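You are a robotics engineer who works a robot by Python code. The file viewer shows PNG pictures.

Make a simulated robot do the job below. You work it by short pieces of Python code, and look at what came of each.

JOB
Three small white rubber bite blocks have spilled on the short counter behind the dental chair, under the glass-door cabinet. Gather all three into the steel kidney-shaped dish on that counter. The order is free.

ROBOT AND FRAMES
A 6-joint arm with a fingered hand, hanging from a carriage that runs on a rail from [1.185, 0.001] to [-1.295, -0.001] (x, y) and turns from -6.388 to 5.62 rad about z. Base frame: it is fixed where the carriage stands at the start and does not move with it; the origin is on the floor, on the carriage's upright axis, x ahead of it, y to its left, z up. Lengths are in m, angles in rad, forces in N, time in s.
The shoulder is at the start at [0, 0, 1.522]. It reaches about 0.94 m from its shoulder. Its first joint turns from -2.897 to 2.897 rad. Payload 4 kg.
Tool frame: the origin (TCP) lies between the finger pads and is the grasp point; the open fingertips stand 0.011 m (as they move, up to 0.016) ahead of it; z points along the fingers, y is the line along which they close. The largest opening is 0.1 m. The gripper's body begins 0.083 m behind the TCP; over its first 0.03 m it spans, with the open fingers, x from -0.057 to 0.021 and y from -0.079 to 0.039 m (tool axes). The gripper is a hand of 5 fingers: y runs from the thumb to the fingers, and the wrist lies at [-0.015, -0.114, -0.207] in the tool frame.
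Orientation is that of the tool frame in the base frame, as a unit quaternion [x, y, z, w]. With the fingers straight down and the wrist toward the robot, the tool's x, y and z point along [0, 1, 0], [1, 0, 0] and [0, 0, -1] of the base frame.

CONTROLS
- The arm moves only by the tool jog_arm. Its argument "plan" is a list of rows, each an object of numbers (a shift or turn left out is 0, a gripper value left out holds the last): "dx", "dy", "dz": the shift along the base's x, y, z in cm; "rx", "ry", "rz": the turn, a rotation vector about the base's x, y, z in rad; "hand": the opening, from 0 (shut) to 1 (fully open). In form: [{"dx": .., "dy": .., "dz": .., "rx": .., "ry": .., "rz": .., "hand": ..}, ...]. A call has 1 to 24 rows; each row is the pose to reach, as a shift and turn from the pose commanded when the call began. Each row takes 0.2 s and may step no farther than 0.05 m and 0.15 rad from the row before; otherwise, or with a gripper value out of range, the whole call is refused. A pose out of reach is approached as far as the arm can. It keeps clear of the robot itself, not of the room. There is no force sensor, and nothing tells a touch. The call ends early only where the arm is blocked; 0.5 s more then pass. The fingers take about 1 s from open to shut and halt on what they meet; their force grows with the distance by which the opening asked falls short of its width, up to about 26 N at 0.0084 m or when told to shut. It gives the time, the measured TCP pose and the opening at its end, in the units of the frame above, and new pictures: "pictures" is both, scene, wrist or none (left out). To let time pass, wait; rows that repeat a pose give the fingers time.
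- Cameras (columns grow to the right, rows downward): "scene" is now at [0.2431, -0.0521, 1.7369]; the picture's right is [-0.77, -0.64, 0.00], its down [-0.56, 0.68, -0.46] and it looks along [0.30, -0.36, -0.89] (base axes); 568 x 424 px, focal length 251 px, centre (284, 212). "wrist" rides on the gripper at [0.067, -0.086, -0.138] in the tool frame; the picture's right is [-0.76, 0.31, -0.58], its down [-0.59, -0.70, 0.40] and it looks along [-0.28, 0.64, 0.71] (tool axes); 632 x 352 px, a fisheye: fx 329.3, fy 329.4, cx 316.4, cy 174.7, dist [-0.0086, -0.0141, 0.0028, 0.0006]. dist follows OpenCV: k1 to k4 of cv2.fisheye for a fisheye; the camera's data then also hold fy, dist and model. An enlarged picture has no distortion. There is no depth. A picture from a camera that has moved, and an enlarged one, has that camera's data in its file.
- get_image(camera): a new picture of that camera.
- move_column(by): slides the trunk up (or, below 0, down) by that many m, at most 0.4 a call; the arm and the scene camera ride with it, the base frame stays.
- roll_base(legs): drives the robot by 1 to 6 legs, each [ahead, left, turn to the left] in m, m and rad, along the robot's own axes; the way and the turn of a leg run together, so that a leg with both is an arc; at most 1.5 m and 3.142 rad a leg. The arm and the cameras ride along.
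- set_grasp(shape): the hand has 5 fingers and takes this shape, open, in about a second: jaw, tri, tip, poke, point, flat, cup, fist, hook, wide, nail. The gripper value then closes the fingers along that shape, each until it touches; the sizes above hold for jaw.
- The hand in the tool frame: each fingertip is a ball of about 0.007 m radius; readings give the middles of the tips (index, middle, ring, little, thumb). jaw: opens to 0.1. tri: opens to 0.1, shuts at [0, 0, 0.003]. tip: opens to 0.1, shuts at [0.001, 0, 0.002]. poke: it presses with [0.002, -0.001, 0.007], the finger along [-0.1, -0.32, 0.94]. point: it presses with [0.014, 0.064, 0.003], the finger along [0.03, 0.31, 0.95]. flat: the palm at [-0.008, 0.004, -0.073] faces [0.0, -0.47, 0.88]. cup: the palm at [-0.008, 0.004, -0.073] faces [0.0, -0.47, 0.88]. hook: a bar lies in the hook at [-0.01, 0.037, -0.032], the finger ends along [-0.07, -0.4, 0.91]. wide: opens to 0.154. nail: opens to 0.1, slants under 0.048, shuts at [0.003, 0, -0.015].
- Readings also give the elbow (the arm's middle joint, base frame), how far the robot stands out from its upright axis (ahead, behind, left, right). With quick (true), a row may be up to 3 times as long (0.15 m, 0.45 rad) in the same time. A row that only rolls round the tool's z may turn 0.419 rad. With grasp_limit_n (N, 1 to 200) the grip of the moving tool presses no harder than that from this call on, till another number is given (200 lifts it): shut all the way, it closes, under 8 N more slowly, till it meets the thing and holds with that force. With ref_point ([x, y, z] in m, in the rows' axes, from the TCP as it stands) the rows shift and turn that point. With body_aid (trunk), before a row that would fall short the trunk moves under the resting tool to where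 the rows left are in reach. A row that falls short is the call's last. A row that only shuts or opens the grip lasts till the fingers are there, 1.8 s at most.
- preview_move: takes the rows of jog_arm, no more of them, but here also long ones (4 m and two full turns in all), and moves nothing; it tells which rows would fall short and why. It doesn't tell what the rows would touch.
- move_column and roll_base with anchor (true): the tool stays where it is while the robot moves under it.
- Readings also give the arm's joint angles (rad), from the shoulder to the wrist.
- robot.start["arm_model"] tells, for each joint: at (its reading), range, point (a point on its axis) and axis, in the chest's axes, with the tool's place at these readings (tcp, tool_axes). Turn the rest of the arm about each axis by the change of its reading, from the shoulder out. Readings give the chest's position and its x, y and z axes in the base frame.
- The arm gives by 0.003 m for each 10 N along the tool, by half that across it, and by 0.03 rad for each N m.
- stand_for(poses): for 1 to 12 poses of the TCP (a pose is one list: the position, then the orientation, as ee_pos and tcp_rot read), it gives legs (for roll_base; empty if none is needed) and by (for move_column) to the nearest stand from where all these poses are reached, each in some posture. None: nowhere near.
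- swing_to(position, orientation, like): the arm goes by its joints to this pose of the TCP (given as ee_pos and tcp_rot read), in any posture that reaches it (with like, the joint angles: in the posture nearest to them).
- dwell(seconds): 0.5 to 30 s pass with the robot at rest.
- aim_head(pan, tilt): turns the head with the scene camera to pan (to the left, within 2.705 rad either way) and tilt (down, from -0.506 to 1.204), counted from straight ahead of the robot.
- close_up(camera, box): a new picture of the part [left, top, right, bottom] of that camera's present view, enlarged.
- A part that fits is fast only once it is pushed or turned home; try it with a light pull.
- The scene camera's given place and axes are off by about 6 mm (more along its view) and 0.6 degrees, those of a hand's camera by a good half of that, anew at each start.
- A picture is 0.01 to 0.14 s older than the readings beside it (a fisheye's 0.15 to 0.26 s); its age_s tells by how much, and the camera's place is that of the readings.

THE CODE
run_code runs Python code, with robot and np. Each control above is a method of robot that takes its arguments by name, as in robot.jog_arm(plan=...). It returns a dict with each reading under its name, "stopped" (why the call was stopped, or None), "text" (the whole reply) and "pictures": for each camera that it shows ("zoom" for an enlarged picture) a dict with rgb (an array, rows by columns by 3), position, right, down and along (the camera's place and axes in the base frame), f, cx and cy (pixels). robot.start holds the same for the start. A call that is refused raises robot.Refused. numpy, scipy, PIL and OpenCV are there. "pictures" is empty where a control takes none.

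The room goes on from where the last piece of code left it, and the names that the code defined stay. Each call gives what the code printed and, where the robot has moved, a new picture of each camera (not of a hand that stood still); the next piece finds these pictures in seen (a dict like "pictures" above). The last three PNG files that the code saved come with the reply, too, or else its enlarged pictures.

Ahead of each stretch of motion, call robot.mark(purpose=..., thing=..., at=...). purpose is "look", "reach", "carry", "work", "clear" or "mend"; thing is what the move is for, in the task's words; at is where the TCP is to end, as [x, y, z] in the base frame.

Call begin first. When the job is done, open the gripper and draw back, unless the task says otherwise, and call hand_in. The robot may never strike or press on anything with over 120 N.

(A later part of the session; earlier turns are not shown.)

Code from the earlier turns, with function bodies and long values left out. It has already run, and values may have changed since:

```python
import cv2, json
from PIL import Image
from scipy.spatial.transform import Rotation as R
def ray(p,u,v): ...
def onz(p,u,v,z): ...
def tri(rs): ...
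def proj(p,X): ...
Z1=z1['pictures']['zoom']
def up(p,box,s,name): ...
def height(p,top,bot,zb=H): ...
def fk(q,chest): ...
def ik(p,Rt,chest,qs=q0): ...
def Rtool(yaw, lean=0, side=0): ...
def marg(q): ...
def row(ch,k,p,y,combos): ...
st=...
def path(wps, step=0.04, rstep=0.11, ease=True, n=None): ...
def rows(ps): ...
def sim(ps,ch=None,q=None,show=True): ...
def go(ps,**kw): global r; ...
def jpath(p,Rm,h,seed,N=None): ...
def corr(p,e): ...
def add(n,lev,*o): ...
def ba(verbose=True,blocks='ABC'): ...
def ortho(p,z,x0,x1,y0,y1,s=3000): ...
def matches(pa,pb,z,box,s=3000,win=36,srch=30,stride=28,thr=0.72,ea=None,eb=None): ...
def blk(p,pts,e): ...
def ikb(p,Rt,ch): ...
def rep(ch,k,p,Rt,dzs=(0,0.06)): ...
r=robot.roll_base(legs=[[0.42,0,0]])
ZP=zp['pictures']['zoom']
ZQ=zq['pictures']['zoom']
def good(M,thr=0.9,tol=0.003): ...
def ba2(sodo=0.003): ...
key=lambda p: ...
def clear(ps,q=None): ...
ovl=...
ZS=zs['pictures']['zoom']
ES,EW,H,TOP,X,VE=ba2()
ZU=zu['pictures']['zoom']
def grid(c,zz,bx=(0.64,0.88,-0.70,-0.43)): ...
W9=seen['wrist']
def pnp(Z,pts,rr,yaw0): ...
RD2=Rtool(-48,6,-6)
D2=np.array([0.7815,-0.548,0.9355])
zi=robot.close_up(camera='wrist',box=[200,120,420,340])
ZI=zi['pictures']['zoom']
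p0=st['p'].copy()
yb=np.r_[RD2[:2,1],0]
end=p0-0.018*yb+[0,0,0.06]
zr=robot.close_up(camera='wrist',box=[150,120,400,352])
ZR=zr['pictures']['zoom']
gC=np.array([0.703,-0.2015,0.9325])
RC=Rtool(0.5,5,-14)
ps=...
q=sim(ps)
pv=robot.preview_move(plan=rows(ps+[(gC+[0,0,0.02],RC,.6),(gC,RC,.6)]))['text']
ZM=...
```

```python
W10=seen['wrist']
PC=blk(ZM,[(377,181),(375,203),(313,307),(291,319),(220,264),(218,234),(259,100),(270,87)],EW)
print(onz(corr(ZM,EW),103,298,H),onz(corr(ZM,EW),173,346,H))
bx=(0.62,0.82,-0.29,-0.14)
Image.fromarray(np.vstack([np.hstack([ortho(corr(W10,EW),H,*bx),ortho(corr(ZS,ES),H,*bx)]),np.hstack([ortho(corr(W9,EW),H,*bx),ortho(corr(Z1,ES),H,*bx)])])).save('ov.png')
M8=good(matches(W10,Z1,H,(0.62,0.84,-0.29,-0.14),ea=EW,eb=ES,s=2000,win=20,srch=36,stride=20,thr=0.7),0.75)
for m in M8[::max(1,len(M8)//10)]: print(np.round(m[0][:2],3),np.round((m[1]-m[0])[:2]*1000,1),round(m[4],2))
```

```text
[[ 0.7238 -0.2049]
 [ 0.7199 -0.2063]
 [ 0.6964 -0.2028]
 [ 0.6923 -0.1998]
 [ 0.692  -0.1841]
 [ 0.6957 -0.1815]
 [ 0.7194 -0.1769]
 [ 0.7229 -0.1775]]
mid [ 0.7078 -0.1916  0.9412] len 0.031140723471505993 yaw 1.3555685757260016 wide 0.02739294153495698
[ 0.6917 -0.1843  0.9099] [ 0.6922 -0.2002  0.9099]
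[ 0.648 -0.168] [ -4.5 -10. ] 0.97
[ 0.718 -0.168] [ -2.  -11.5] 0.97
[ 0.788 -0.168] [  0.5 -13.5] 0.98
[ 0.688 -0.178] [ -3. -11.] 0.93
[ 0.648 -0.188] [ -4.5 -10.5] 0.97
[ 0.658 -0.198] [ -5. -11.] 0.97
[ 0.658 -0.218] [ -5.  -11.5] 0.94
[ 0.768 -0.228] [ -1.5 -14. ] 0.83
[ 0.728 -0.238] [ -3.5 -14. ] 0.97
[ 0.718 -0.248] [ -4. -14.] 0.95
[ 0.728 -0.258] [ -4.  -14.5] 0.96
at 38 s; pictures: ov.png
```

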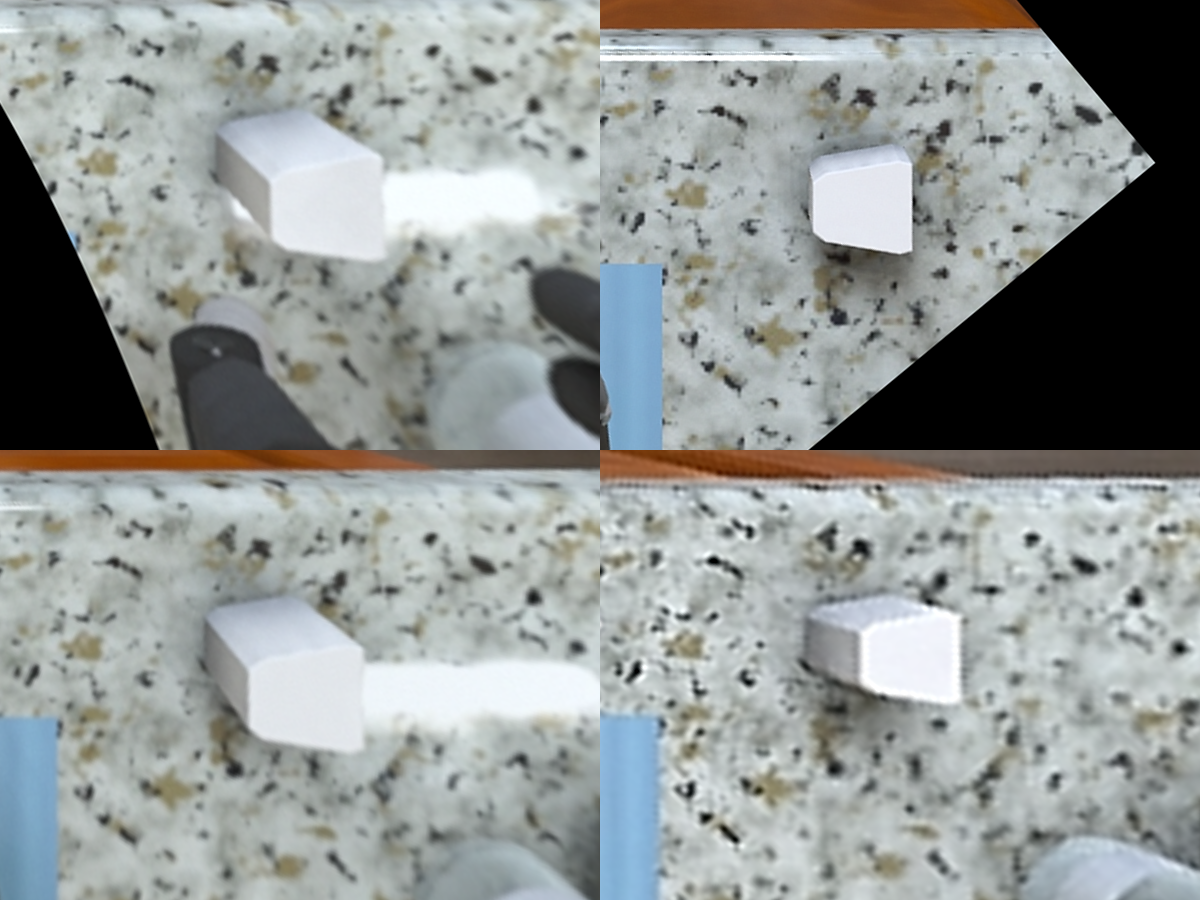

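```python
g=robot.get_image(camera='wrist');W11=g['pictures']['wrist'];print(g['text'],W11['position'],W10['position'],W11['age_s'])
M9=good(matches(W11,Z1,H,(0.62,0.84,-0.29,-0.14),ea=EW,eb=ES,s=2000,win=20,srch=36,stride=20,thr=0.7),0.75)
for m in M9[::max(1,len(M9)//5)]: print(np.round(m[0][:2],3),np.round((m[1]-m[0])[:2]*1000,1),round(m[4],2))
zw2=robot.close_up(camera='scene',box=[240,170,540,424]);ZQ2=zw2['pictures']['zoom'];print(ZQ2['position'],ZQ['position'])
M10=good(matches(ZQ2,ZQ,H,(0.14,0.9,-0.69,-0.15),ea=ES,eb=ES,s=1000,win=20,srch=20,stride=40,thr=0.7),0.75)
for m in M10[::max(1,len(M10)//5)]: print(np.round(m[0][:2],3),np.round((m[1]-m[0])[:2]*1000,1),round(m[4],2))
a,b,_=fk(np.array(r['joint angles']),np.array(r['chest position']));print(a,r['ee_pos'])
zx=robot.close_up(camera='scene',box=[270,230,370,350]);ZX=zx['pictures']['zoom']
im=ZX['rgb'].copy();Rm=R.from_quat(r['tcp_rot']).as_matrix()
for t in r['fingertips']+[[0.067,-0.086,-0.138],[-0.015,-0.114,-0.207]]:
    u=proj(corr(ZX,ES),np.array(r['ee_pos'])+Rm@np.array(t));cv2.circle(im,(int(u[0]+.5),int(u[1]+.5)),4,(255,0,0),1)
Image.fromarray(im).save('ov.png');Image.fromarray(W11['rgb']).save('w11.png')
```

```text
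taken [ 0.6078 -0.1045  1.0855] [ 0.6078 -0.1045  1.0855] 0.241
[ 0.648 -0.168] [ -4.5 -10. ] 0.97
[ 0.798 -0.168] [  0.5 -14. ] 0.98
[ 0.668 -0.188] [ -4.5 -11. ] 0.93
[ 0.668 -0.228] [ -5.  -12.5] 0.91
[ 0.768 -0.238] [ -2. -15.] 0.8
[ 0.778 -0.258] [ -3.  -15.5] 0.88
[ 0.6625 -0.0522  1.7383] [ 0.662  -0.0521  1.7383]
[ 0.22 -0.19] [0. 1.] 1.0
[ 0.7  -0.39] [0. 1.] 0.98
[ 0.78 -0.47] [0. 1.] 0.99
[ 0.38 -0.59] [0. 1.] 1.0
[ 0.26 -0.63] [0. 1.] 1.0
[ 0.74 -0.63] [0. 1.] 1.0
[ 0.7021 -0.2023  0.9754] [0.7019, -0.2025, 0.9746]
at 38 s; pictures: ov.png, w11.png
```

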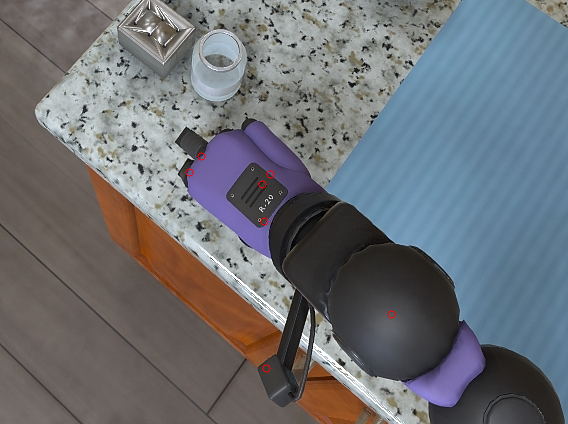

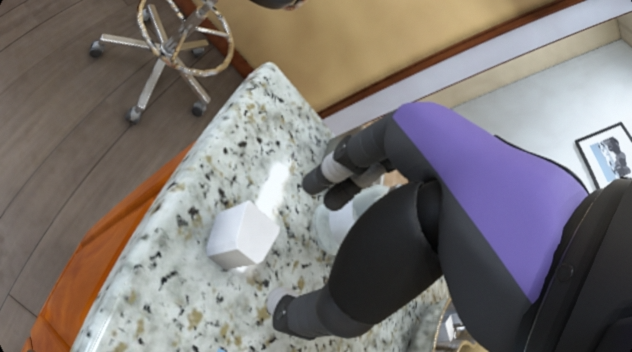

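```python
gC=np.array([0.7042,-0.2022,0.9322])
robot.mark(purpose='reach',thing='third bite block',at=gC.tolist())
go(path([(gC,RC,0.56)],step=0.016))
zi=robot.close_up(camera='wrist',box=[235,150,385,330]);ZI=zi['pictures']['zoom']
im=ZI['rgb'].copy()
for i in range(8):
    u=proj(corr(ZI,EW),X['C%d'%i]);cv2.circle(im,(int(u[0]+.5),int(u[1]+.5)),3,(255,0,0),1)
Image.fromarray(im).save('ov.png')
```

```text
clock: 39.6
ee_pos: [0.7041, -0.2022, 0.9316]
tcp_rot: [0.702, 0.701, -0.056, 0.114]
gripper_width: 0.0559
shape: tri
fingertips: [[0.0086, 0.034, 0.0037], [-0.0095, 0.0348, 0.0037], [-0.024, -0.0169, -0.0408], [-0.033, -0.0154, -0.0484], [0.0001, -0.035, 0.0033]]
joint angles: [1.086, -0.323, 0.0, 1.911, -0.829, -0.822, -0.333]
elbow: [0.3797, 0.0754, 1.1589]
joints allow a turn about the tool's z of: [1.396, -0.349]
trunk travel left (down, up): [-0.476, 0.124]
robot x, y, heading: [0.4179, -0.0007, -0.0]
stands out: [0.346, 0.105, 0.143, 0.248]
chest position: [0.4183, 0.0001, 1.5226]
chest axes: [[1.0, 0.0, 0.0], [0.0, 1.0, 0.0], [0.0, 0.0, 1.0]]
head pan, tilt: [-0.88, 1.089]
err [-0.0001  0.     -0.0006] [ 0.0028  0.0057 -0.    ]
at 40 s; pictures: scene, wrist, ov.png
```

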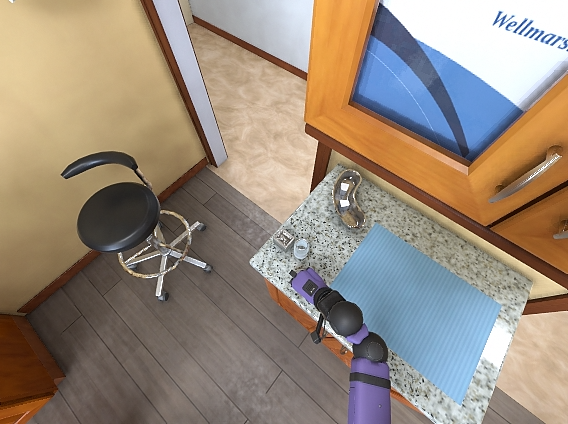

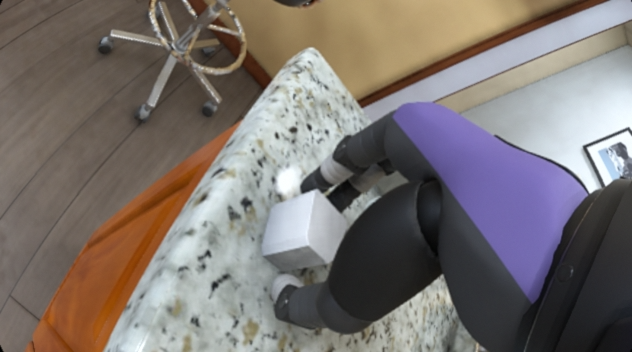

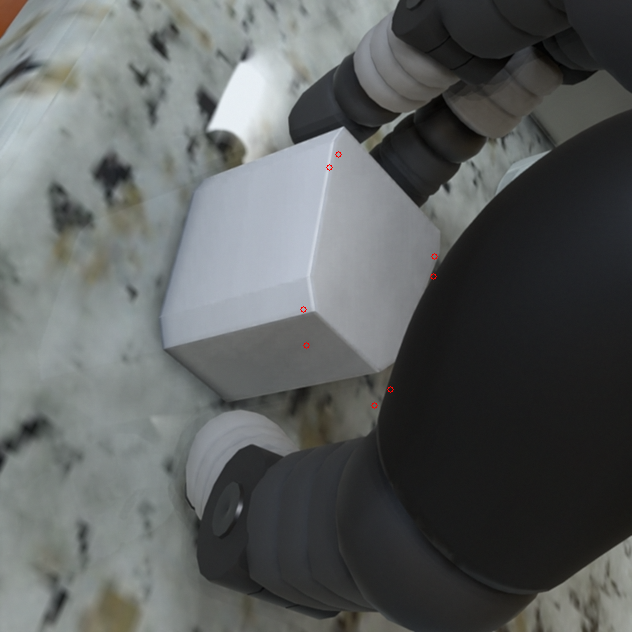

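```python
cC,RCt=pnp(ZI,{(7,1):(342,127),(0,1):(440,235),(5,1):(310,275),(4,1):(314,311),(3,1):(378,373),(4,-1):(164,349),(5,-1):(161,318),(3,-1):(233,401)},r,0)
for (i,s,uv) in [(7,1,(342,127)),(4,1,(314,311)),(3,1,(378,373)),(4,-1,(164,349)),(3,-1,(233,401))]:
    print(i,s,onz(corr(ZI,EW),*uv,TOP if s>0 else H),X['C%d'%i])
```

```text
rms 1.407639833169075 centre in tool [0.0019 0.0032 0.005 ] base off [ 0.0037  0.0007 -0.005 ] euler [-0.6606  0.9664 -0.2048]
7 1 [ 0.7249 -0.188   0.9412] [ 0.7199 -0.1891  0.9411]
4 1 [ 0.6931 -0.1944  0.9412] [ 0.6878 -0.195   0.9411]
3 1 [ 0.693  -0.2105  0.9412] [ 0.6879 -0.2113  0.9413]
4 -1 [ 0.692  -0.1938  0.9099] [ 0.6878 -0.195   0.9411]
3 -1 [ 0.6928 -0.2108  0.9099] [ 0.6879 -0.2113  0.9413]
at 40 s; pictures: none, as the robot has not moved
```

```python
go([(st['p'],st['R'],0.0)],grasp_limit_n=10)
holdC=dict(p=np.array(r['ee_pos']),R=R.from_quat(r['tcp_rot']).as_matrix())
zi=robot.close_up(camera='wrist',box=[235,150,385,330]);ZI=zi['pictures']['zoom']
zv=robot.close_up(camera='scene',box=[310,160,390,238]);ZV=zv['pictures']['zoom']
cv_=corr(ZV,VE[('s',key(ZP))])
Image.fromarray(np.hstack([grid(cv_,H+0.004),grid(cv_,H+0.036)])).save('ov.png');Image.fromarray(ZI['rgb']).save('zi.png')
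```

```text
clock: 42.0
ee_pos: [0.7041, -0.2023, 0.9318]
tcp_rot: [0.702, 0.701, -0.056, 0.114]
gripper_width: 0.0233
shape: tri
fingertips: [[0.0088, 0.0117, 0.0034], [-0.0094, 0.0092, 0.0043], [-0.0235, -0.0178, -0.0439], [-0.0321, -0.0171, -0.0519], [0.0001, -0.0317, 0.0033]]
joint angles: [1.086, -0.323, 0.0, 1.911, -0.827, -0.822, -0.333]
elbow: [0.3797, 0.0754, 1.1589]
joints allow a turn about the tool's z of: [1.396, -0.349]
trunk travel left (down, up): [-0.476, 0.124]
robot x, y, heading: [0.4179, -0.0007, -0.0]
stands out: [0.328, 0.105, 0.143, 0.247]
chest position: [0.4183, 0.0001, 1.5226]
chest axes: [[1.0, 0.0, 0.0], [0.0, 1.0, 0.0], [0.0, 0.0, 1.0]]
head pan, tilt: [-0.88, 1.089]
err [-0.0001 -0.0001 -0.0004] [ 0.0028  0.0057 -0.    ]
at 42 s; pictures: scene, wrist, ov.png, zi.png
```

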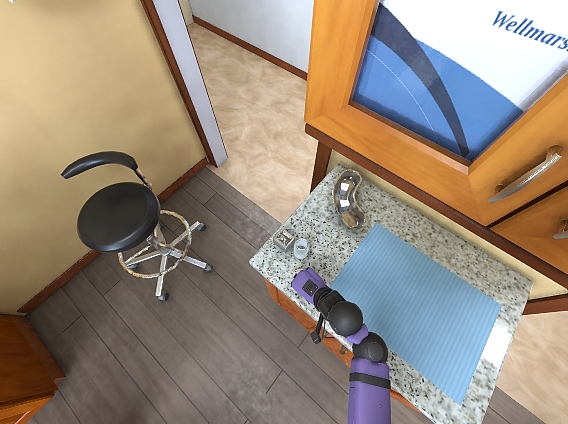

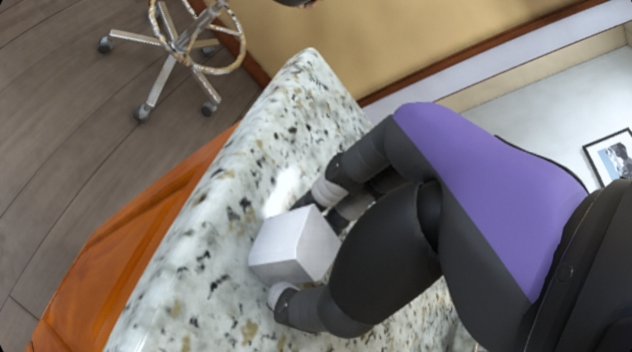

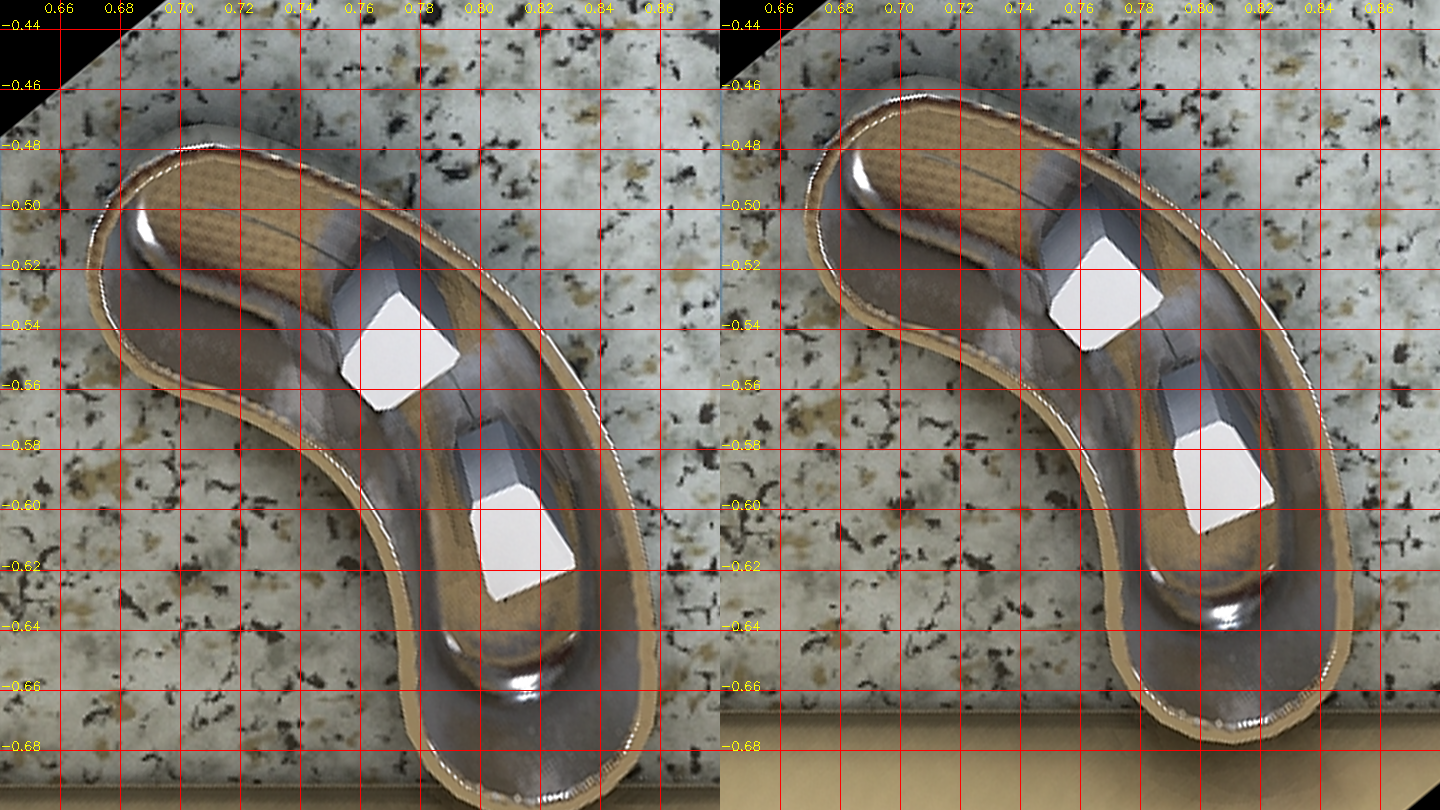

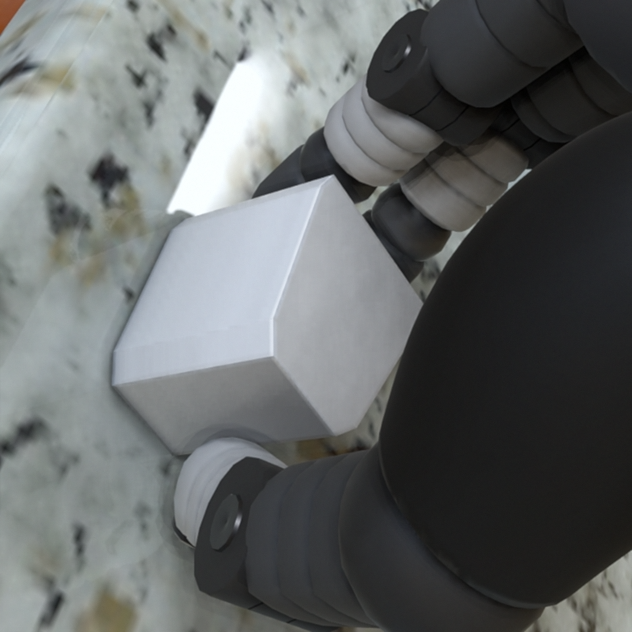

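```python
cC,RCt=pnp(ZI,{(7,1):(333,175),(0,1):(424,305),(5,1):(274,318),(4,1):(273,357),(3,1):(334,435),(2,1):(355,428),(4,-1):(113,385),(5,-1):(114,352),(3,-1):(172,455)},r,0)
print([np.round(RCt.T@(np.array(t)-cC),4) for t in r['fingertips']])
RD1=Rtool(-20,5,-14)
tgt=np.array([0.719,-0.5025,0])
D1=np.r_[(tgt-RD1@cC)[:2],0.9358];print(D1)
ps=path([(st['p']+[-0.002,-0.002,0.03],RC,0),(np.array([0.685,-0.27,1.005]),Rtool(-4,5,-14),0),(np.array([0.70,-0.41,1.008]),Rtool(-13,5,-14),0),(D1+[0,0.002,0.055],RD1,0)],step=0.032)
q=sim(ps);sim([(D1,RD1,0)],q=q);print('cabinet clearance',clear(ps+[(D1,RD1,0)]))
pv=robot.preview_move(plan=rows(ps+[(D1+[0,0,0.025],RD1,0),(D1,RD1,0)]))['text'];print(pv)
```

```text
rms 1.7585511275569667 centre in tool [ 0.0051 -0.0092  0.0025] base off [-0.0089  0.0042 -0.0044] euler [-10.1781   0.5821   2.5687]
[array([0.02  , 0.0072, 0.    ]), array([ 0.0205, -0.0107,  0.004 ]), array([-0.0104, -0.0165,  0.0516]), array([-0.0095, -0.0225,  0.0617]), array([-0.0211, -0.0091, -0.0014])]
[ 0.7259 -0.5096  0.9358]
[ 0.703 -0.203  0.952] 0.0 e0.000 [ 1.11 -0.32  1.97 -0.9  -0.86 -0.26] elb [0.38 0.07 1.16] [ 0.49 -0.15  1.14] [ 0.57 -0.17  1.15]
[ 0.701 -0.206  0.968] 0.0 e0.000 [ 1.14 -0.3   2.02 -1.   -0.89 -0.18] elb [0.39 0.07 1.16] [ 0.49 -0.16  1.16] [ 0.57 -0.17  1.16]
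[ 0.695 -0.222  0.985] 0.0 e0.000 [ 1.21 -0.26  2.05 -1.13 -0.92 -0.07] elb [0.4  0.06 1.15] [ 0.49 -0.18  1.17] [ 0.56 -0.18  1.18]
[ 0.687 -0.25   1.001] 0.0 e0.000 [ 1.28 -0.19  2.05 -1.27 -0.94  0.06] elb [0.41 0.03 1.15] [ 0.48 -0.21  1.19] [ 0.56 -0.21  1.19]
[ 0.685 -0.281  1.006] 0.0 e0.000 [ 1.32 -0.12  2.01 -1.3  -0.94  0.1 ] elb [0.42 0.01 1.15] [ 0.48 -0.24  1.19] [ 0.56 -0.24  1.2 ]
[ 0.687 -0.316  1.007] 0.0 e0.000 [ 1.33 -0.04  1.94 -1.27 -0.95  0.09] elb [ 0.42 -0.02  1.15] [ 0.48 -0.26  1.19] [ 0.56 -0.26  1.2 ]
[ 0.692 -0.353  1.008] 0.0 e0.000 [ 1.33  0.03  1.85 -1.21 -0.96  0.07] elb [ 0.43 -0.05  1.15] [ 0.49 -0.29  1.19] [ 0.57 -0.3   1.2 ]
[ 0.697 -0.39   1.008] 0.0 e0.000 [ 1.32  0.1   1.76 -1.13 -0.97  0.03] elb [ 0.44 -0.07  1.16] [ 0.5  -0.31  1.19] [ 0.58 -0.33  1.2 ]
[ 0.702 -0.422  1.008] 0.0 e0.000 [ 1.31  0.16  1.67 -1.05 -0.96 -0.02] elb [ 0.44 -0.09  1.16] [ 0.51 -0.34  1.19] [ 0.58 -0.36  1.2 ]
[ 0.708 -0.449  1.004] 0.0 e0.000 [ 1.3   0.21  1.58 -0.95 -0.96 -0.09] elb [ 0.45 -0.11  1.17] [ 0.52 -0.35  1.19] [ 0.59 -0.38  1.2 ]
[ 0.714 -0.472  1.   ] 0.0 e0.000 [ 1.28  0.26  1.5  -0.85 -0.94 -0.15] elb [ 0.46 -0.13  1.17] [ 0.53 -0.37  1.18] [ 0.6  -0.4   1.19]
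[ 0.72  -0.491  0.995] 0.0 e0.000 [ 1.26  0.3   1.43 -0.77 -0.92 -0.2 ] elb [ 0.46 -0.14  1.18] [ 0.54 -0.38  1.18] [ 0.61 -0.41  1.19]
[ 0.726 -0.508  0.991] 0.0 e0.000 [ 1.25  0.34  1.36 -0.7  -0.9  -0.24] elb [ 0.47 -0.15  1.18] [ 0.55 -0.39  1.18] [ 0.61 -0.43  1.18]
[ 0.726 -0.51   0.936] 0 e0.000 [ 1.23  0.34  1.17 -0.57 -0.75 -0.4 ] elb [ 0.47 -0.15  1.19] [ 0.55 -0.38  1.13] [ 0.61 -0.43  1.13]
cabinet clearance 0.075042283739886
every row is in reach
fingertips at the last pose, as now bent (base frame): [[0.74, -0.507, 0.933], [0.731, -0.523, 0.936], [0.702, -0.514, 0.984], [0.698, -0.521, 0.994], [0.695, -0.5, 0.931]]
at 42 s; pictures: scene, wrist
```

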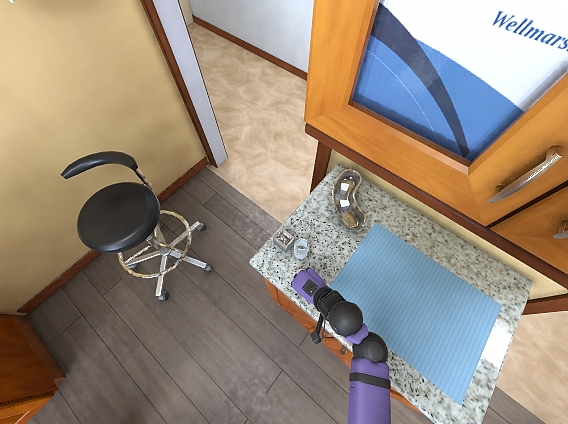

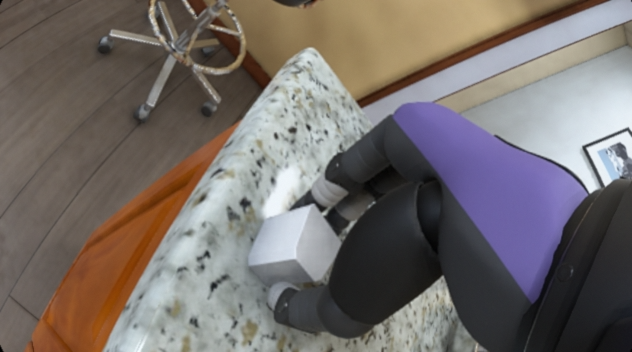

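```python
robot.mark(purpose='carry',thing='third bite block to the kidney dish',at=D1.tolist())
ps=path([(st['p']+[-0.002,-0.002,0.02],RC,0),(np.array([0.688,-0.232,0.972]),Rtool(-2,5,-14),0)],step=0.02)
go(ps)
zi=robot.close_up(camera='wrist',box=[235,150,385,330]);ZI=zi['pictures']['zoom']
```

```text
clock: 43.3
ee_pos: [0.6876, -0.2317, 0.973]
tcp_rot: [0.716, 0.687, -0.058, 0.114]
gripper_width: 0.0098
shape: tri
fingertips: [[0.0093, 0.0103, 0.0027], [-0.0084, 0.0031, 0.0042], [-0.0239, -0.0158, -0.0411], [-0.0334, -0.0161, -0.0501], [-0.0007, -0.0176, 0.0038]]
joint angles: [1.243, -0.264, 0.0, 2.005, -1.094, -0.897, -0.136]
elbow: [0.4018, 0.0588, 1.1553]
joints allow a turn about the tool's z of: [0.524, -0.175]
trunk travel left (down, up): [-0.476, 0.124]
robot x, y, heading: [0.4179, -0.0007, -0.0]
stands out: [0.313, 0.094, 0.127, 0.278]
chest position: [0.4183, 0.0001, 1.5226]
chest axes: [[1.0, 0.0, 0.0], [0.0, 1.0, 0.0], [0.0, 0.0, 1.0]]
head pan, tilt: [-0.88, 1.089]
err [-0.0004  0.0003  0.001 ] [0.0018 0.0036 0.0039]
at 43 s; pictures: scene, wrist, 111_zoom.png
```

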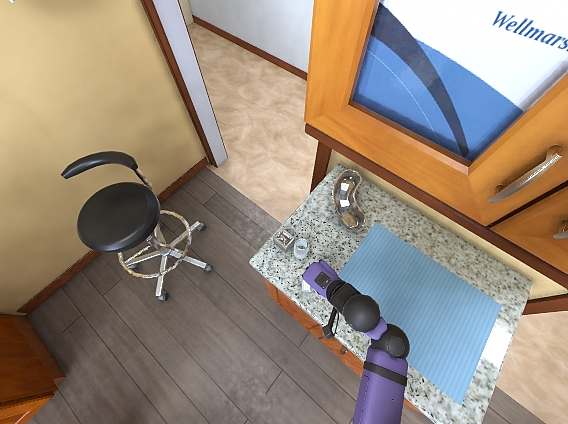

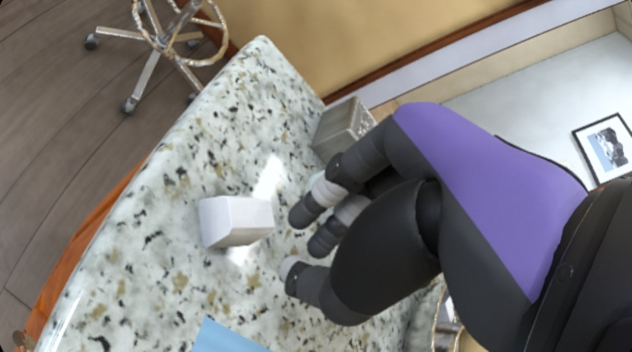

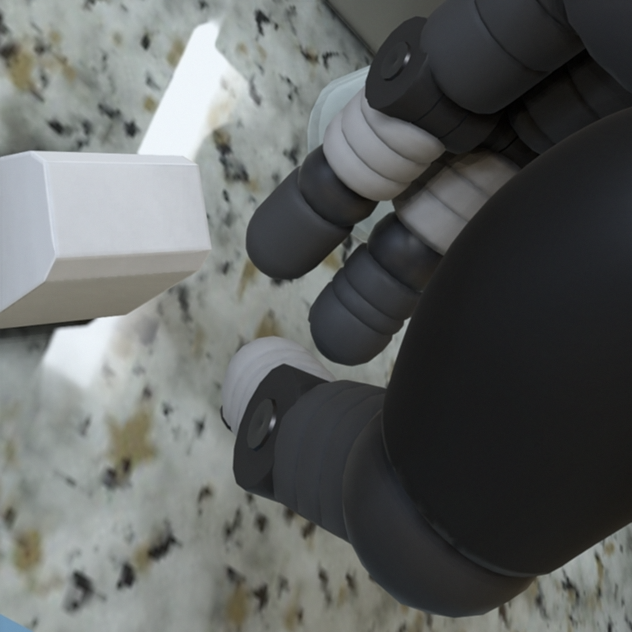

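```python
g=robot.get_image(camera='wrist');W12=g['pictures']['wrist']
zy=robot.close_up(camera='wrist',box=[180,165,300,280]);ZY=zy['pictures']['zoom']
zx=robot.close_up(camera='scene',box=[285,265,335,310]);ZX=zx['pictures']['zoom']
M9=good(matches(W12,Z1,H,(0.62,0.84,-0.29,-0.14),ea=EW,eb=ES,s=2000,win=20,srch=36,stride=20,thr=0.7),0.75)
for m in M9[::max(1,len(M9)//6)]: print(np.round(m[0][:2],3),np.round((m[1]-m[0])[:2]*1000,1),round(m[4],2))
Image.fromarray(W12['rgb']).save('w12.png');Image.fromarray(ZY['rgb']).save('zy.png');Image.fromarray(ZX['rgb']).save('zx.png')
```

```text
[ 0.648 -0.168] [-2.5 -2. ] 0.97
[ 0.798 -0.168] [-1. -2.] 0.99
[ 0.778 -0.178] [-1.5 -2. ] 0.99
[ 0.658 -0.198] [-2. -2.] 0.96
[ 0.798 -0.208] [-1.  -2.5] 0.98
[ 0.808 -0.238] [-1.  -2.5] 0.95
[ 0.798 -0.258] [-1.5 -2. ] 0.97
at 44 s; pictures: w12.png, zy.png, zx.png
```

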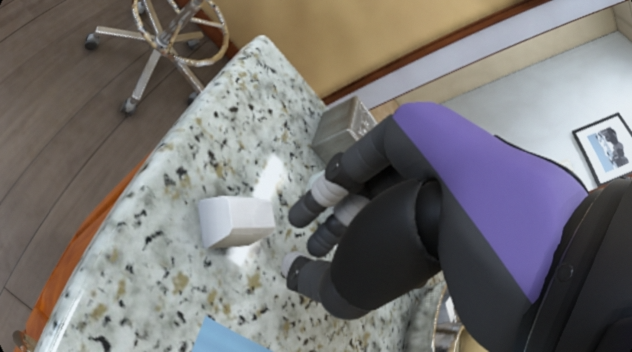

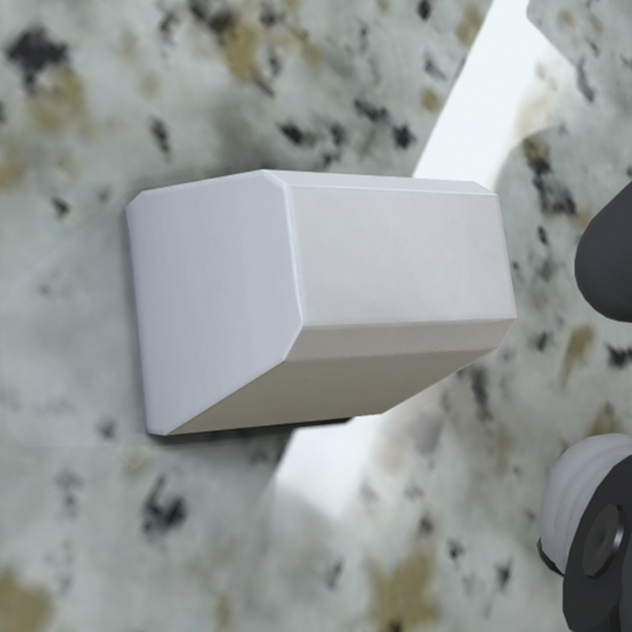

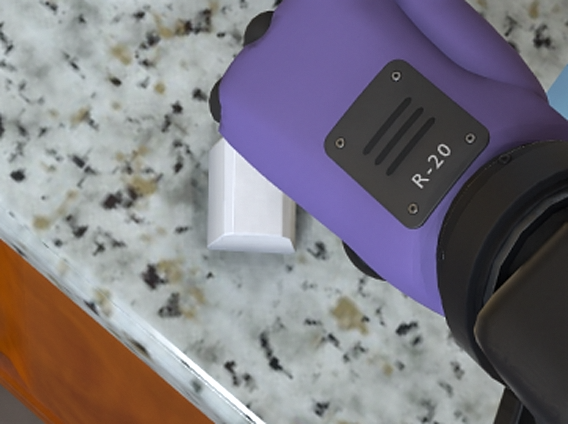

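```python
cy_=corr(ZY,EW)
T=np.array([onz(cy_,*uv,H+0.032) for uv in [(290,183),(496,194),(516,317),(303,324)]])+[-0.0018,-0.002,0];print(T)
Bt=np.array([onz(cy_,*uv,H) for uv in [(127,207),(148,432)]])+[-0.0018,-0.002,0];print(Bt,np.linalg.norm(Bt[0]-Bt[1]))
ax=(T[1]+T[2]-T[0]-T[3])/2;print('centre',T.mean(0),'axis len',np.linalg.norm(ax),'yaw',np.degrees(np.arctan2(ax[1],ax[0])),'top width',np.linalg.norm(T[0]-T[3]),'face mid',(T[0]+T[3])/2,Bt.mean(0))
cx_=corr(ZX,ES);print([onz(cx_,*uv,H+0.032) for uv in [(226,233),(272,234)]],[onz(cx_,*uv,H) for uv in [(209,250),(293,253)]])
yawC=np.degrees(np.arctan2(ax[1],ax[0]))
for l,s in [(5,-12),(5,-8),(3,-10),(0,-10),(0,-5)]: rep(st['ch'],str((l,s)),np.r_[T.mean(0)[:2],0.931],Rtool(yawC,l,s),dzs=(0,0.05))
```

```text
[[ 0.6939 -0.1964  0.9419]
 [ 0.7128 -0.2222  0.9419]
 [ 0.7001 -0.2319  0.9419]
 [ 0.6808 -0.2056  0.9419]]
[[ 0.6983 -0.193   0.9099]
 [ 0.676  -0.2098  0.9099]] 0.027859921921047498
centre [ 0.6969 -0.214   0.9419] axis len 0.032305220430498244 yaw -53.824598540308585 top width 0.015973133693914024 face mid [ 0.6874 -0.201   0.9419] [ 0.6871 -0.2014  0.9099]
[array([ 0.6959, -0.1942,  0.9419]), array([ 0.6841, -0.2035,  0.9419])] [array([ 0.6988, -0.1918,  0.9099]), array([ 0.6762, -0.2092,  0.9099])]
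(5, -12) | e0.000 m0.34 [ 0.09 -0.24  1.85  1.13 -0.83 -0.35] elb[0.   1.15] w[-0.02  1.12] | e0.000 m0.10 [ 0.06 -0.2   2.    1.37 -0.89 -0.64] elb[0.   1.15] w[-0.01  1.17]
(5, -8) | e0.000 m0.49 [ 0.16 -0.29  1.89  0.97 -0.84 -0.24] elb[0.01 1.16] w[-0.03  1.13] | e0.000 m0.25 [ 0.12 -0.25  2.04  1.22 -0.93 -0.51] elb[0.01 1.15] w[-0.02  1.17]
(3, -10) | e0.000 m0.40 [ 0.14 -0.25  1.87  1.06 -0.88 -0.34] elb[0.01 1.15] w[-0.03  1.13] | e0.000 m0.13 [ 0.11 -0.2   2.02  1.34 -0.95 -0.64] elb[0.   1.15] w[-0.02  1.18]
(0, -10) | e0.000 m0.38 [ 0.17 -0.22  1.87  1.09 -0.95 -0.4 ] elb[0.01 1.15] w[-0.04  1.13] | e0.000 m0.06 [ 0.14 -0.16  2.01  1.41 -1.01 -0.75] elb[0.   1.15] w[-0.03  1.18]
(0, -5) | e0.000 m0.61 [ 0.27 -0.28  1.92  0.85 -0.97 -0.23] elb[0.02 1.16] w[-0.05  1.13] | e0.000 m0.28 [ 0.21 -0.22  2.05  1.19 -1.06 -0.55] elb[0.01 1.15] w[-0.04  1.18]
at 44 s; pictures: none, as the robot has not moved
```

```python
RC=Rtool(-53.5,3,-8)
cen=np.array([0.6968,-0.2137,0.9245])
gC=cen-RC@np.array([-0.0008,-0.001,0.004]);print(gC)
pre=gC+[0,0,0.042]
ps,qb=jpath(pre,RC,0.6,[0.12,-0.25,0,2.04,1.22,-0.93,-0.51])
sim(ps);print(robot.preview_move(plan=rows(ps+[(gC+[0,0,0.02],RC,.6),(gC,RC,.6)]))['text'])
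ps2=path([(pre,RC,0.6)],rstep=0.1)
sim(ps2);print(robot.preview_move(plan=rows(ps2+[(gC+[0,0,0.02],RC,.6),(gC,RC,.6)]))['text'])
```

```text
[ 0.6984 -0.2135  0.9284]
[ 0.702 -0.244  0.977] 0.05 e0.000 [ 1.16 -0.26  2.01 -0.92 -0.9  -0.16] elb [0.39 0.05 1.15] [ 0.5  -0.18  1.16] [ 0.57 -0.19  1.17]
[ 0.716 -0.256  0.982] 0.1 e0.000 [ 1.05 -0.26  2.01 -0.71 -0.91 -0.2 ] elb [0.39 0.05 1.15] [ 0.51 -0.17  1.16] [ 0.59 -0.19  1.17]
[ 0.729 -0.267  0.988] 0.17 e0.000 [ 0.93 -0.26  2.01 -0.44 -0.91 -0.24] elb [0.38 0.05 1.15] [ 0.54 -0.16  1.16] [ 0.6  -0.19  1.17]
[ 0.738 -0.273  0.991] 0.26 e0.000 [ 0.77 -0.25  2.01 -0.12 -0.92 -0.29] elb [0.38 0.04 1.15] [ 0.56 -0.14  1.16] [ 0.62 -0.18  1.18]
[ 0.739 -0.27   0.991] 0.34 e0.000 [ 0.61 -0.25  2.01  0.22 -0.93 -0.34] elb [0.37 0.03 1.15] [ 0.58 -0.11  1.16] [ 0.63 -0.17  1.18]
[ 0.732 -0.26   0.988] 0.43 e0.000 [ 0.46 -0.25  2.01  0.54 -0.94 -0.39] elb [0.37 0.02 1.15] [ 0.6  -0.09  1.16] [ 0.64 -0.15  1.18]
[ 0.722 -0.245  0.982] 0.5 e0.000 [ 0.33 -0.24  2.01  0.8  -0.95 -0.44] elb [0.37 0.02 1.15] [ 0.61 -0.06  1.16] [ 0.64 -0.13  1.17]
[ 0.71  -0.229  0.976] 0.55 e0.000 [ 0.23 -0.24  2.01  1.01 -0.95 -0.47] elb [0.37 0.01 1.15] [ 0.61 -0.05  1.16] [ 0.64 -0.12  1.17]
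[ 0.698 -0.214  0.97 ] 0.6 e0.000 [ 0.15 -0.24  2.01  1.18 -0.96 -0.5 ] elb [0.37 0.01 1.15] [ 0.62 -0.03  1.17] [ 0.64 -0.1   1.17]
every row is in reach
fingertips at the last pose, as now bent (base frame): [[0.712, -0.219, 0.926], [0.692, -0.222, 0.927], [0.672, -0.211, 0.973], [0.666, -0.215, 0.982], [0.692, -0.207, 0.926]]
[ 0.689 -0.231  0.972] 0.04 e0.000 [ 1.2  -0.29  2.02 -0.98 -0.9  -0.15] elb [0.39 0.07 1.16] [ 0.48 -0.17  1.16] [ 0.56 -0.19  1.17]
[ 0.689 -0.23   0.972] 0.08 e0.000 [ 1.14 -0.32  2.04 -0.84 -0.91 -0.17] elb [0.38 0.07 1.16] [ 0.49 -0.16  1.16] [ 0.56 -0.18  1.17]
[ 0.69  -0.228  0.972] 0.13 e0.000 [ 1.05 -0.35  2.06 -0.66 -0.92 -0.2 ] elb [0.37 0.08 1.16] [ 0.5  -0.14  1.16] [ 0.57 -0.17  1.17]
[ 0.691 -0.226  0.971] 0.19 e0.000 [ 0.93 -0.38  2.07 -0.42 -0.93 -0.23] elb [0.36 0.08 1.16] [ 0.51 -0.12  1.16] [ 0.58 -0.16  1.17]
[ 0.693 -0.224  0.971] 0.26 e0.000 [ 0.77 -0.4   2.08 -0.13 -0.94 -0.26] elb [0.34 0.08 1.17] [ 0.52 -0.1   1.16] [ 0.58 -0.15  1.17]
[ 0.694 -0.222  0.971] 0.34 e0.000 [ 0.59 -0.39  2.09  0.19 -0.95 -0.3 ] elb [0.33 0.06 1.17] [ 0.54 -0.08  1.16] [ 0.59 -0.14  1.17]
[ 0.695 -0.219  0.971] 0.41 e0.000 [ 0.43 -0.37  2.08  0.49 -0.95 -0.35] elb [0.33 0.04 1.16] [ 0.56 -0.06  1.16] [ 0.6  -0.13  1.17]
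[ 0.696 -0.218  0.971] 0.47 e0.000 [ 0.31 -0.34  2.06  0.74 -0.96 -0.39] elb [0.33 0.03 1.16] [ 0.58 -0.05  1.16] [ 0.61 -0.12  1.17]
[ 0.697 -0.216  0.971] 0.52 e0.000 [ 0.23 -0.3   2.04  0.93 -0.96 -0.43] elb [0.35 0.02 1.16] [ 0.59 -0.04  1.16] [ 0.62 -0.11  1.17]
[ 0.698 -0.215  0.97 ] 0.56 e0.000 [ 0.18 -0.27  2.02  1.07 -0.96 -0.47] elb [0.36 0.01 1.15] [ 0.61 -0.03  1.16] [ 0.63 -0.11  1.17]
[ 0.698 -0.214  0.97 ] 0.6 e0.000 [ 0.15 -0.24  2.01  1.18 -0.96 -0.5 ] elb [0.37 0.01 1.15] [ 0.62 -0.03  1.17] [ 0.64 -0.1   1.17]
every row is in reach
fingertips at the last pose, as now bent (base frame): [[0.712, -0.219, 0.926], [0.692, -0.222, 0.927], [0.672, -0.211, 0.973], [0.666, -0.215, 0.982], [0.692, -0.207, 0.926]]
at 44 s; pictures: scene, wrist
```

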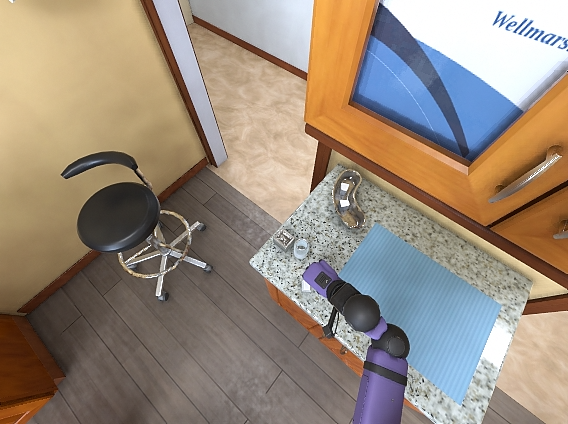

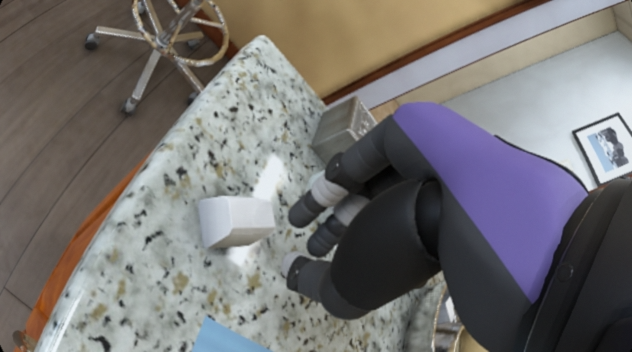

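```python
robot.mark(purpose='mend',thing='third bite block, which slipped',at=gC.tolist())
go(ps2)
W13=robot.get_image(camera='wrist')['pictures']['wrist']
zm=robot.close_up(camera='wrist',box=[190,180,350,330]);ZM=zm['pictures']['zoom']
M9=good(matches(W13,Z1,H,(0.62,0.86,-0.36,-0.14),ea=EW,eb=ES,s=2000,win=20,srch=30,stride=20,thr=0.7),0.75)
for m in M9[::max(1,len(M9)//8)]: print(np.round(m[0][:2],3),np.round((m[1]-m[0])[:2]*1000,1),round(m[4],2))
im=ZM['rgb'].copy()
for P in list(T)+list(Bt):
    u=proj(corr(ZM,EW),P);print(u);cv2.circle(im,(int(u[0]+.5),int(u[1]+.5)),3,(255,0,0),1)
Image.fromarray(im).save('ov.png')
```

```text
clock: 46.4
ee_pos: [0.698, -0.2143, 0.9707]
tcp_rot: [0.948, 0.311, -0.059, 0.044]
gripper_width: 0.062
shape: tri
fingertips: [[0.0089, 0.0364, 0.0044], [-0.0086, 0.037, 0.0032], [-0.0239, -0.0158, -0.0411], [-0.0332, -0.0156, -0.0485], [0.0001, -0.0376, 0.0029]]
joint angles: [0.152, -0.239, 0.0, 2.011, 1.183, -0.963, -0.504]
elbow: [0.3677, 0.0083, 1.1551]
joints allow a turn about the tool's z of: [0.175, -0.175]
trunk travel left (down, up): [-0.476, 0.124]
robot x, y, heading: [0.4179, -0.0007, -0.0]
stands out: [0.326, 0.116, 0.094, 0.272]
chest position: [0.4183, 0.0001, 1.5226]
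chest axes: [[1.0, 0.0, -0.0001], [0.0, 1.0, 0.0001], [0.0001, -0.0001, 1.0]]
head pan, tilt: [-0.88, 1.089]
err [-0.0004 -0.0008  0.0003] [0.0045 0.0034 0.0002]
[ 0.675 -0.165] [ 1.5 -1.5] 0.78
[ 0.825 -0.165] [ 2.  -1.5] 0.98
[ 0.805 -0.175] [ 1.5 -1.5] 0.98
[ 0.755 -0.205] [ 1.5 -1.5] 0.98
[ 0.735 -0.235] [ 1.5 -1.5] 0.97
[ 0.785 -0.245] [ 1.5 -2. ] 0.98
[ 0.805 -0.255] [ 2. -2.] 0.93
[ 0.705 -0.275] [ 1.5 -1.5] 0.94
[ 0.705 -0.295] [ 1.5 -1. ] 0.97
[284.4459 327.4574]
[360.364  162.8313]
[425.7714 214.1651]
[358.7622 383.1584]
[151.4673 341.5699]
[275.625  422.1621]
at 46 s; pictures: scene, wrist, ov.png
```

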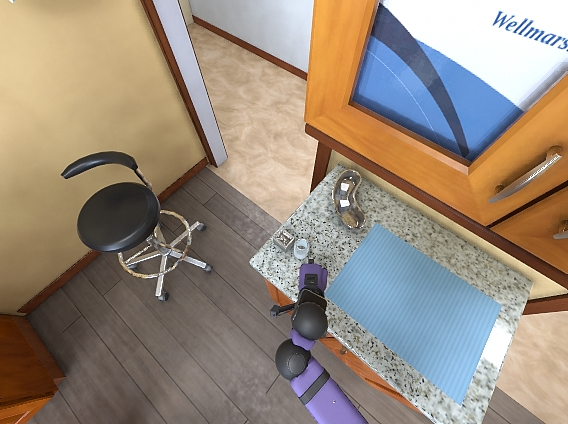

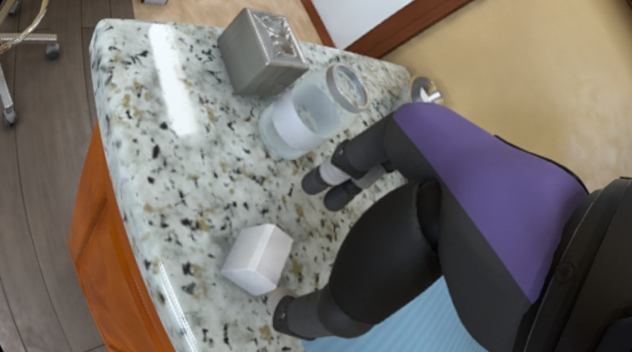

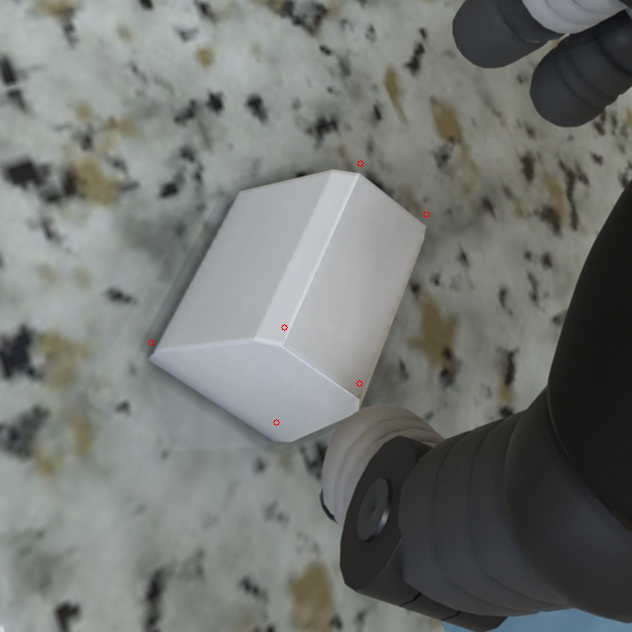

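```python
go(path([(gC,RC,0.54)],step=0.015))
zi=robot.close_up(camera='wrist',box=[235,150,385,330]);ZI=zi['pictures']['zoom']
im=ZI['rgb'].copy()
for P in list(T)+list(Bt):
    u=proj(corr(ZI,EW),P);print(u);cv2.circle(im,(int(u[0]+.5),int(u[1]+.5)),3,(255,0,0),1)
Image.fromarray(im).save('ov.png')
```

```text
clock: 47.7
ee_pos: [0.6984, -0.2138, 0.9295]
tcp_rot: [0.948, 0.311, -0.059, 0.043]
gripper_width: 0.0566
shape: tri
fingertips: [[0.0084, 0.0352, 0.0045], [-0.0084, 0.0333, 0.0036], [-0.0244, -0.0165, -0.0409], [-0.0332, -0.0156, -0.0485], [0.0001, -0.0348, 0.0026]]
joint angles: [0.185, -0.271, 0.0, 1.885, 0.963, -0.892, -0.272]
elbow: [0.3548, 0.0118, 1.1574]
joints allow a turn about the tool's z of: [0.349, -0.349]
trunk travel left (down, up): [-0.476, 0.124]
robot x, y, heading: [0.4179, -0.0007, -0.0]
stands out: [0.326, 0.122, 0.094, 0.271]
chest position: [0.4183, 0.0001, 1.5226]
chest axes: [[1.0, 0.0, 0.0], [0.0, 1.0, 0.0], [0.0, 0.0, 1.0]]
head pan, tilt: [-0.88, 1.089]
err [ 0.     -0.0003  0.0011] [0.0064 0.0041 0.0001]
[310.7204 340.9829]
[369.203  171.8269]
[432.4706 228.2684]
[384.0508 402.5697]
[150.1931 360.8099]
[272.9172 448.1486]
at 48 s; pictures: scene, wrist, ov.png
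```

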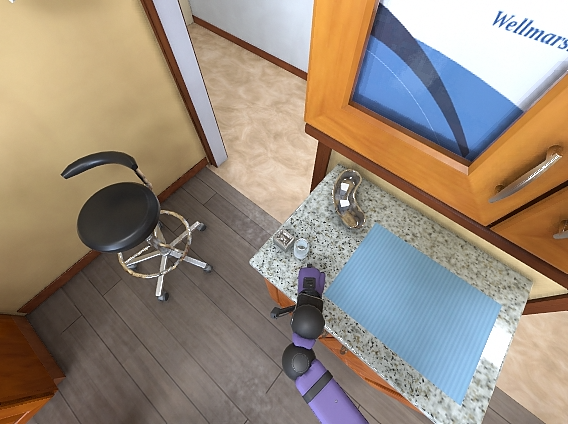

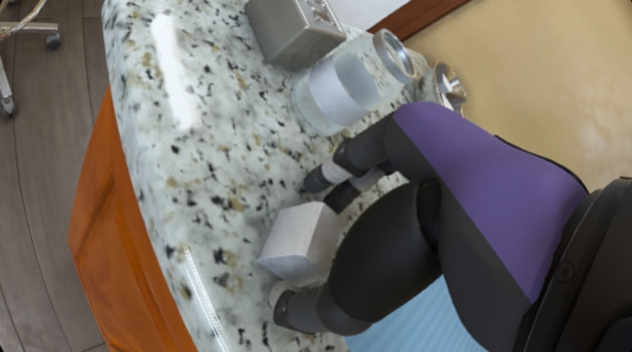

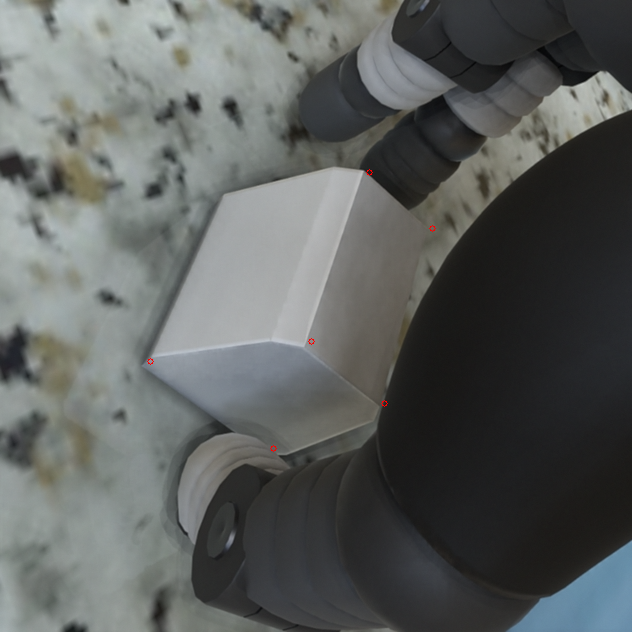

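```python
go([(st['p'],st['R'],0.0)],grasp_limit_n=5)
holdC=dict(p=np.array(r['ee_pos']),R=R.from_quat(r['tcp_rot']).as_matrix())
zi=robot.close_up(camera='wrist',box=[235,150,385,330]);ZI=zi['pictures']['zoom']
im=ZI['rgb'].copy()
for P in list(T)+list(Bt):
    u=proj(corr(ZI,EW),P);cv2.circle(im,(int(u[0]+.5),int(u[1]+.5)),3,(255,0,0),1)
Image.fromarray(im).save('ov.png')
```

```text
clock: 49.3
ee_pos: [0.6985, -0.2139, 0.9299]
tcp_rot: [0.948, 0.31, -0.059, 0.045]
gripper_width: 0.0288
shape: tri
fingertips: [[0.008, 0.0187, 0.0036], [-0.0085, 0.0186, 0.0042], [-0.0231, -0.0167, -0.0413], [-0.0332, -0.0156, -0.0485], [0.0003, -0.0286, 0.0034]]
joint angles: [0.185, -0.271, 0.0, 1.887, 0.963, -0.892, -0.274]
elbow: [0.3548, 0.0118, 1.1574]
joints allow a turn about the tool's z of: [0.349, -0.349]
trunk travel left (down, up): [-0.476, 0.124]
robot x, y, heading: [0.4179, -0.0007, -0.0]
stands out: [0.326, 0.122, 0.094, 0.263]
chest position: [0.4183, 0.0001, 1.5226]
chest axes: [[1.0, 0.0, 0.0], [0.0, 1.0, 0.0], [0.0, 0.0, 1.0]]
head pan, tilt: [-0.88, 1.089]
err [ 0.0001 -0.0004  0.0015] [ 0.0025  0.0027 -0.0016]
at 49 s; pictures: scene, wrist, ov.png
```

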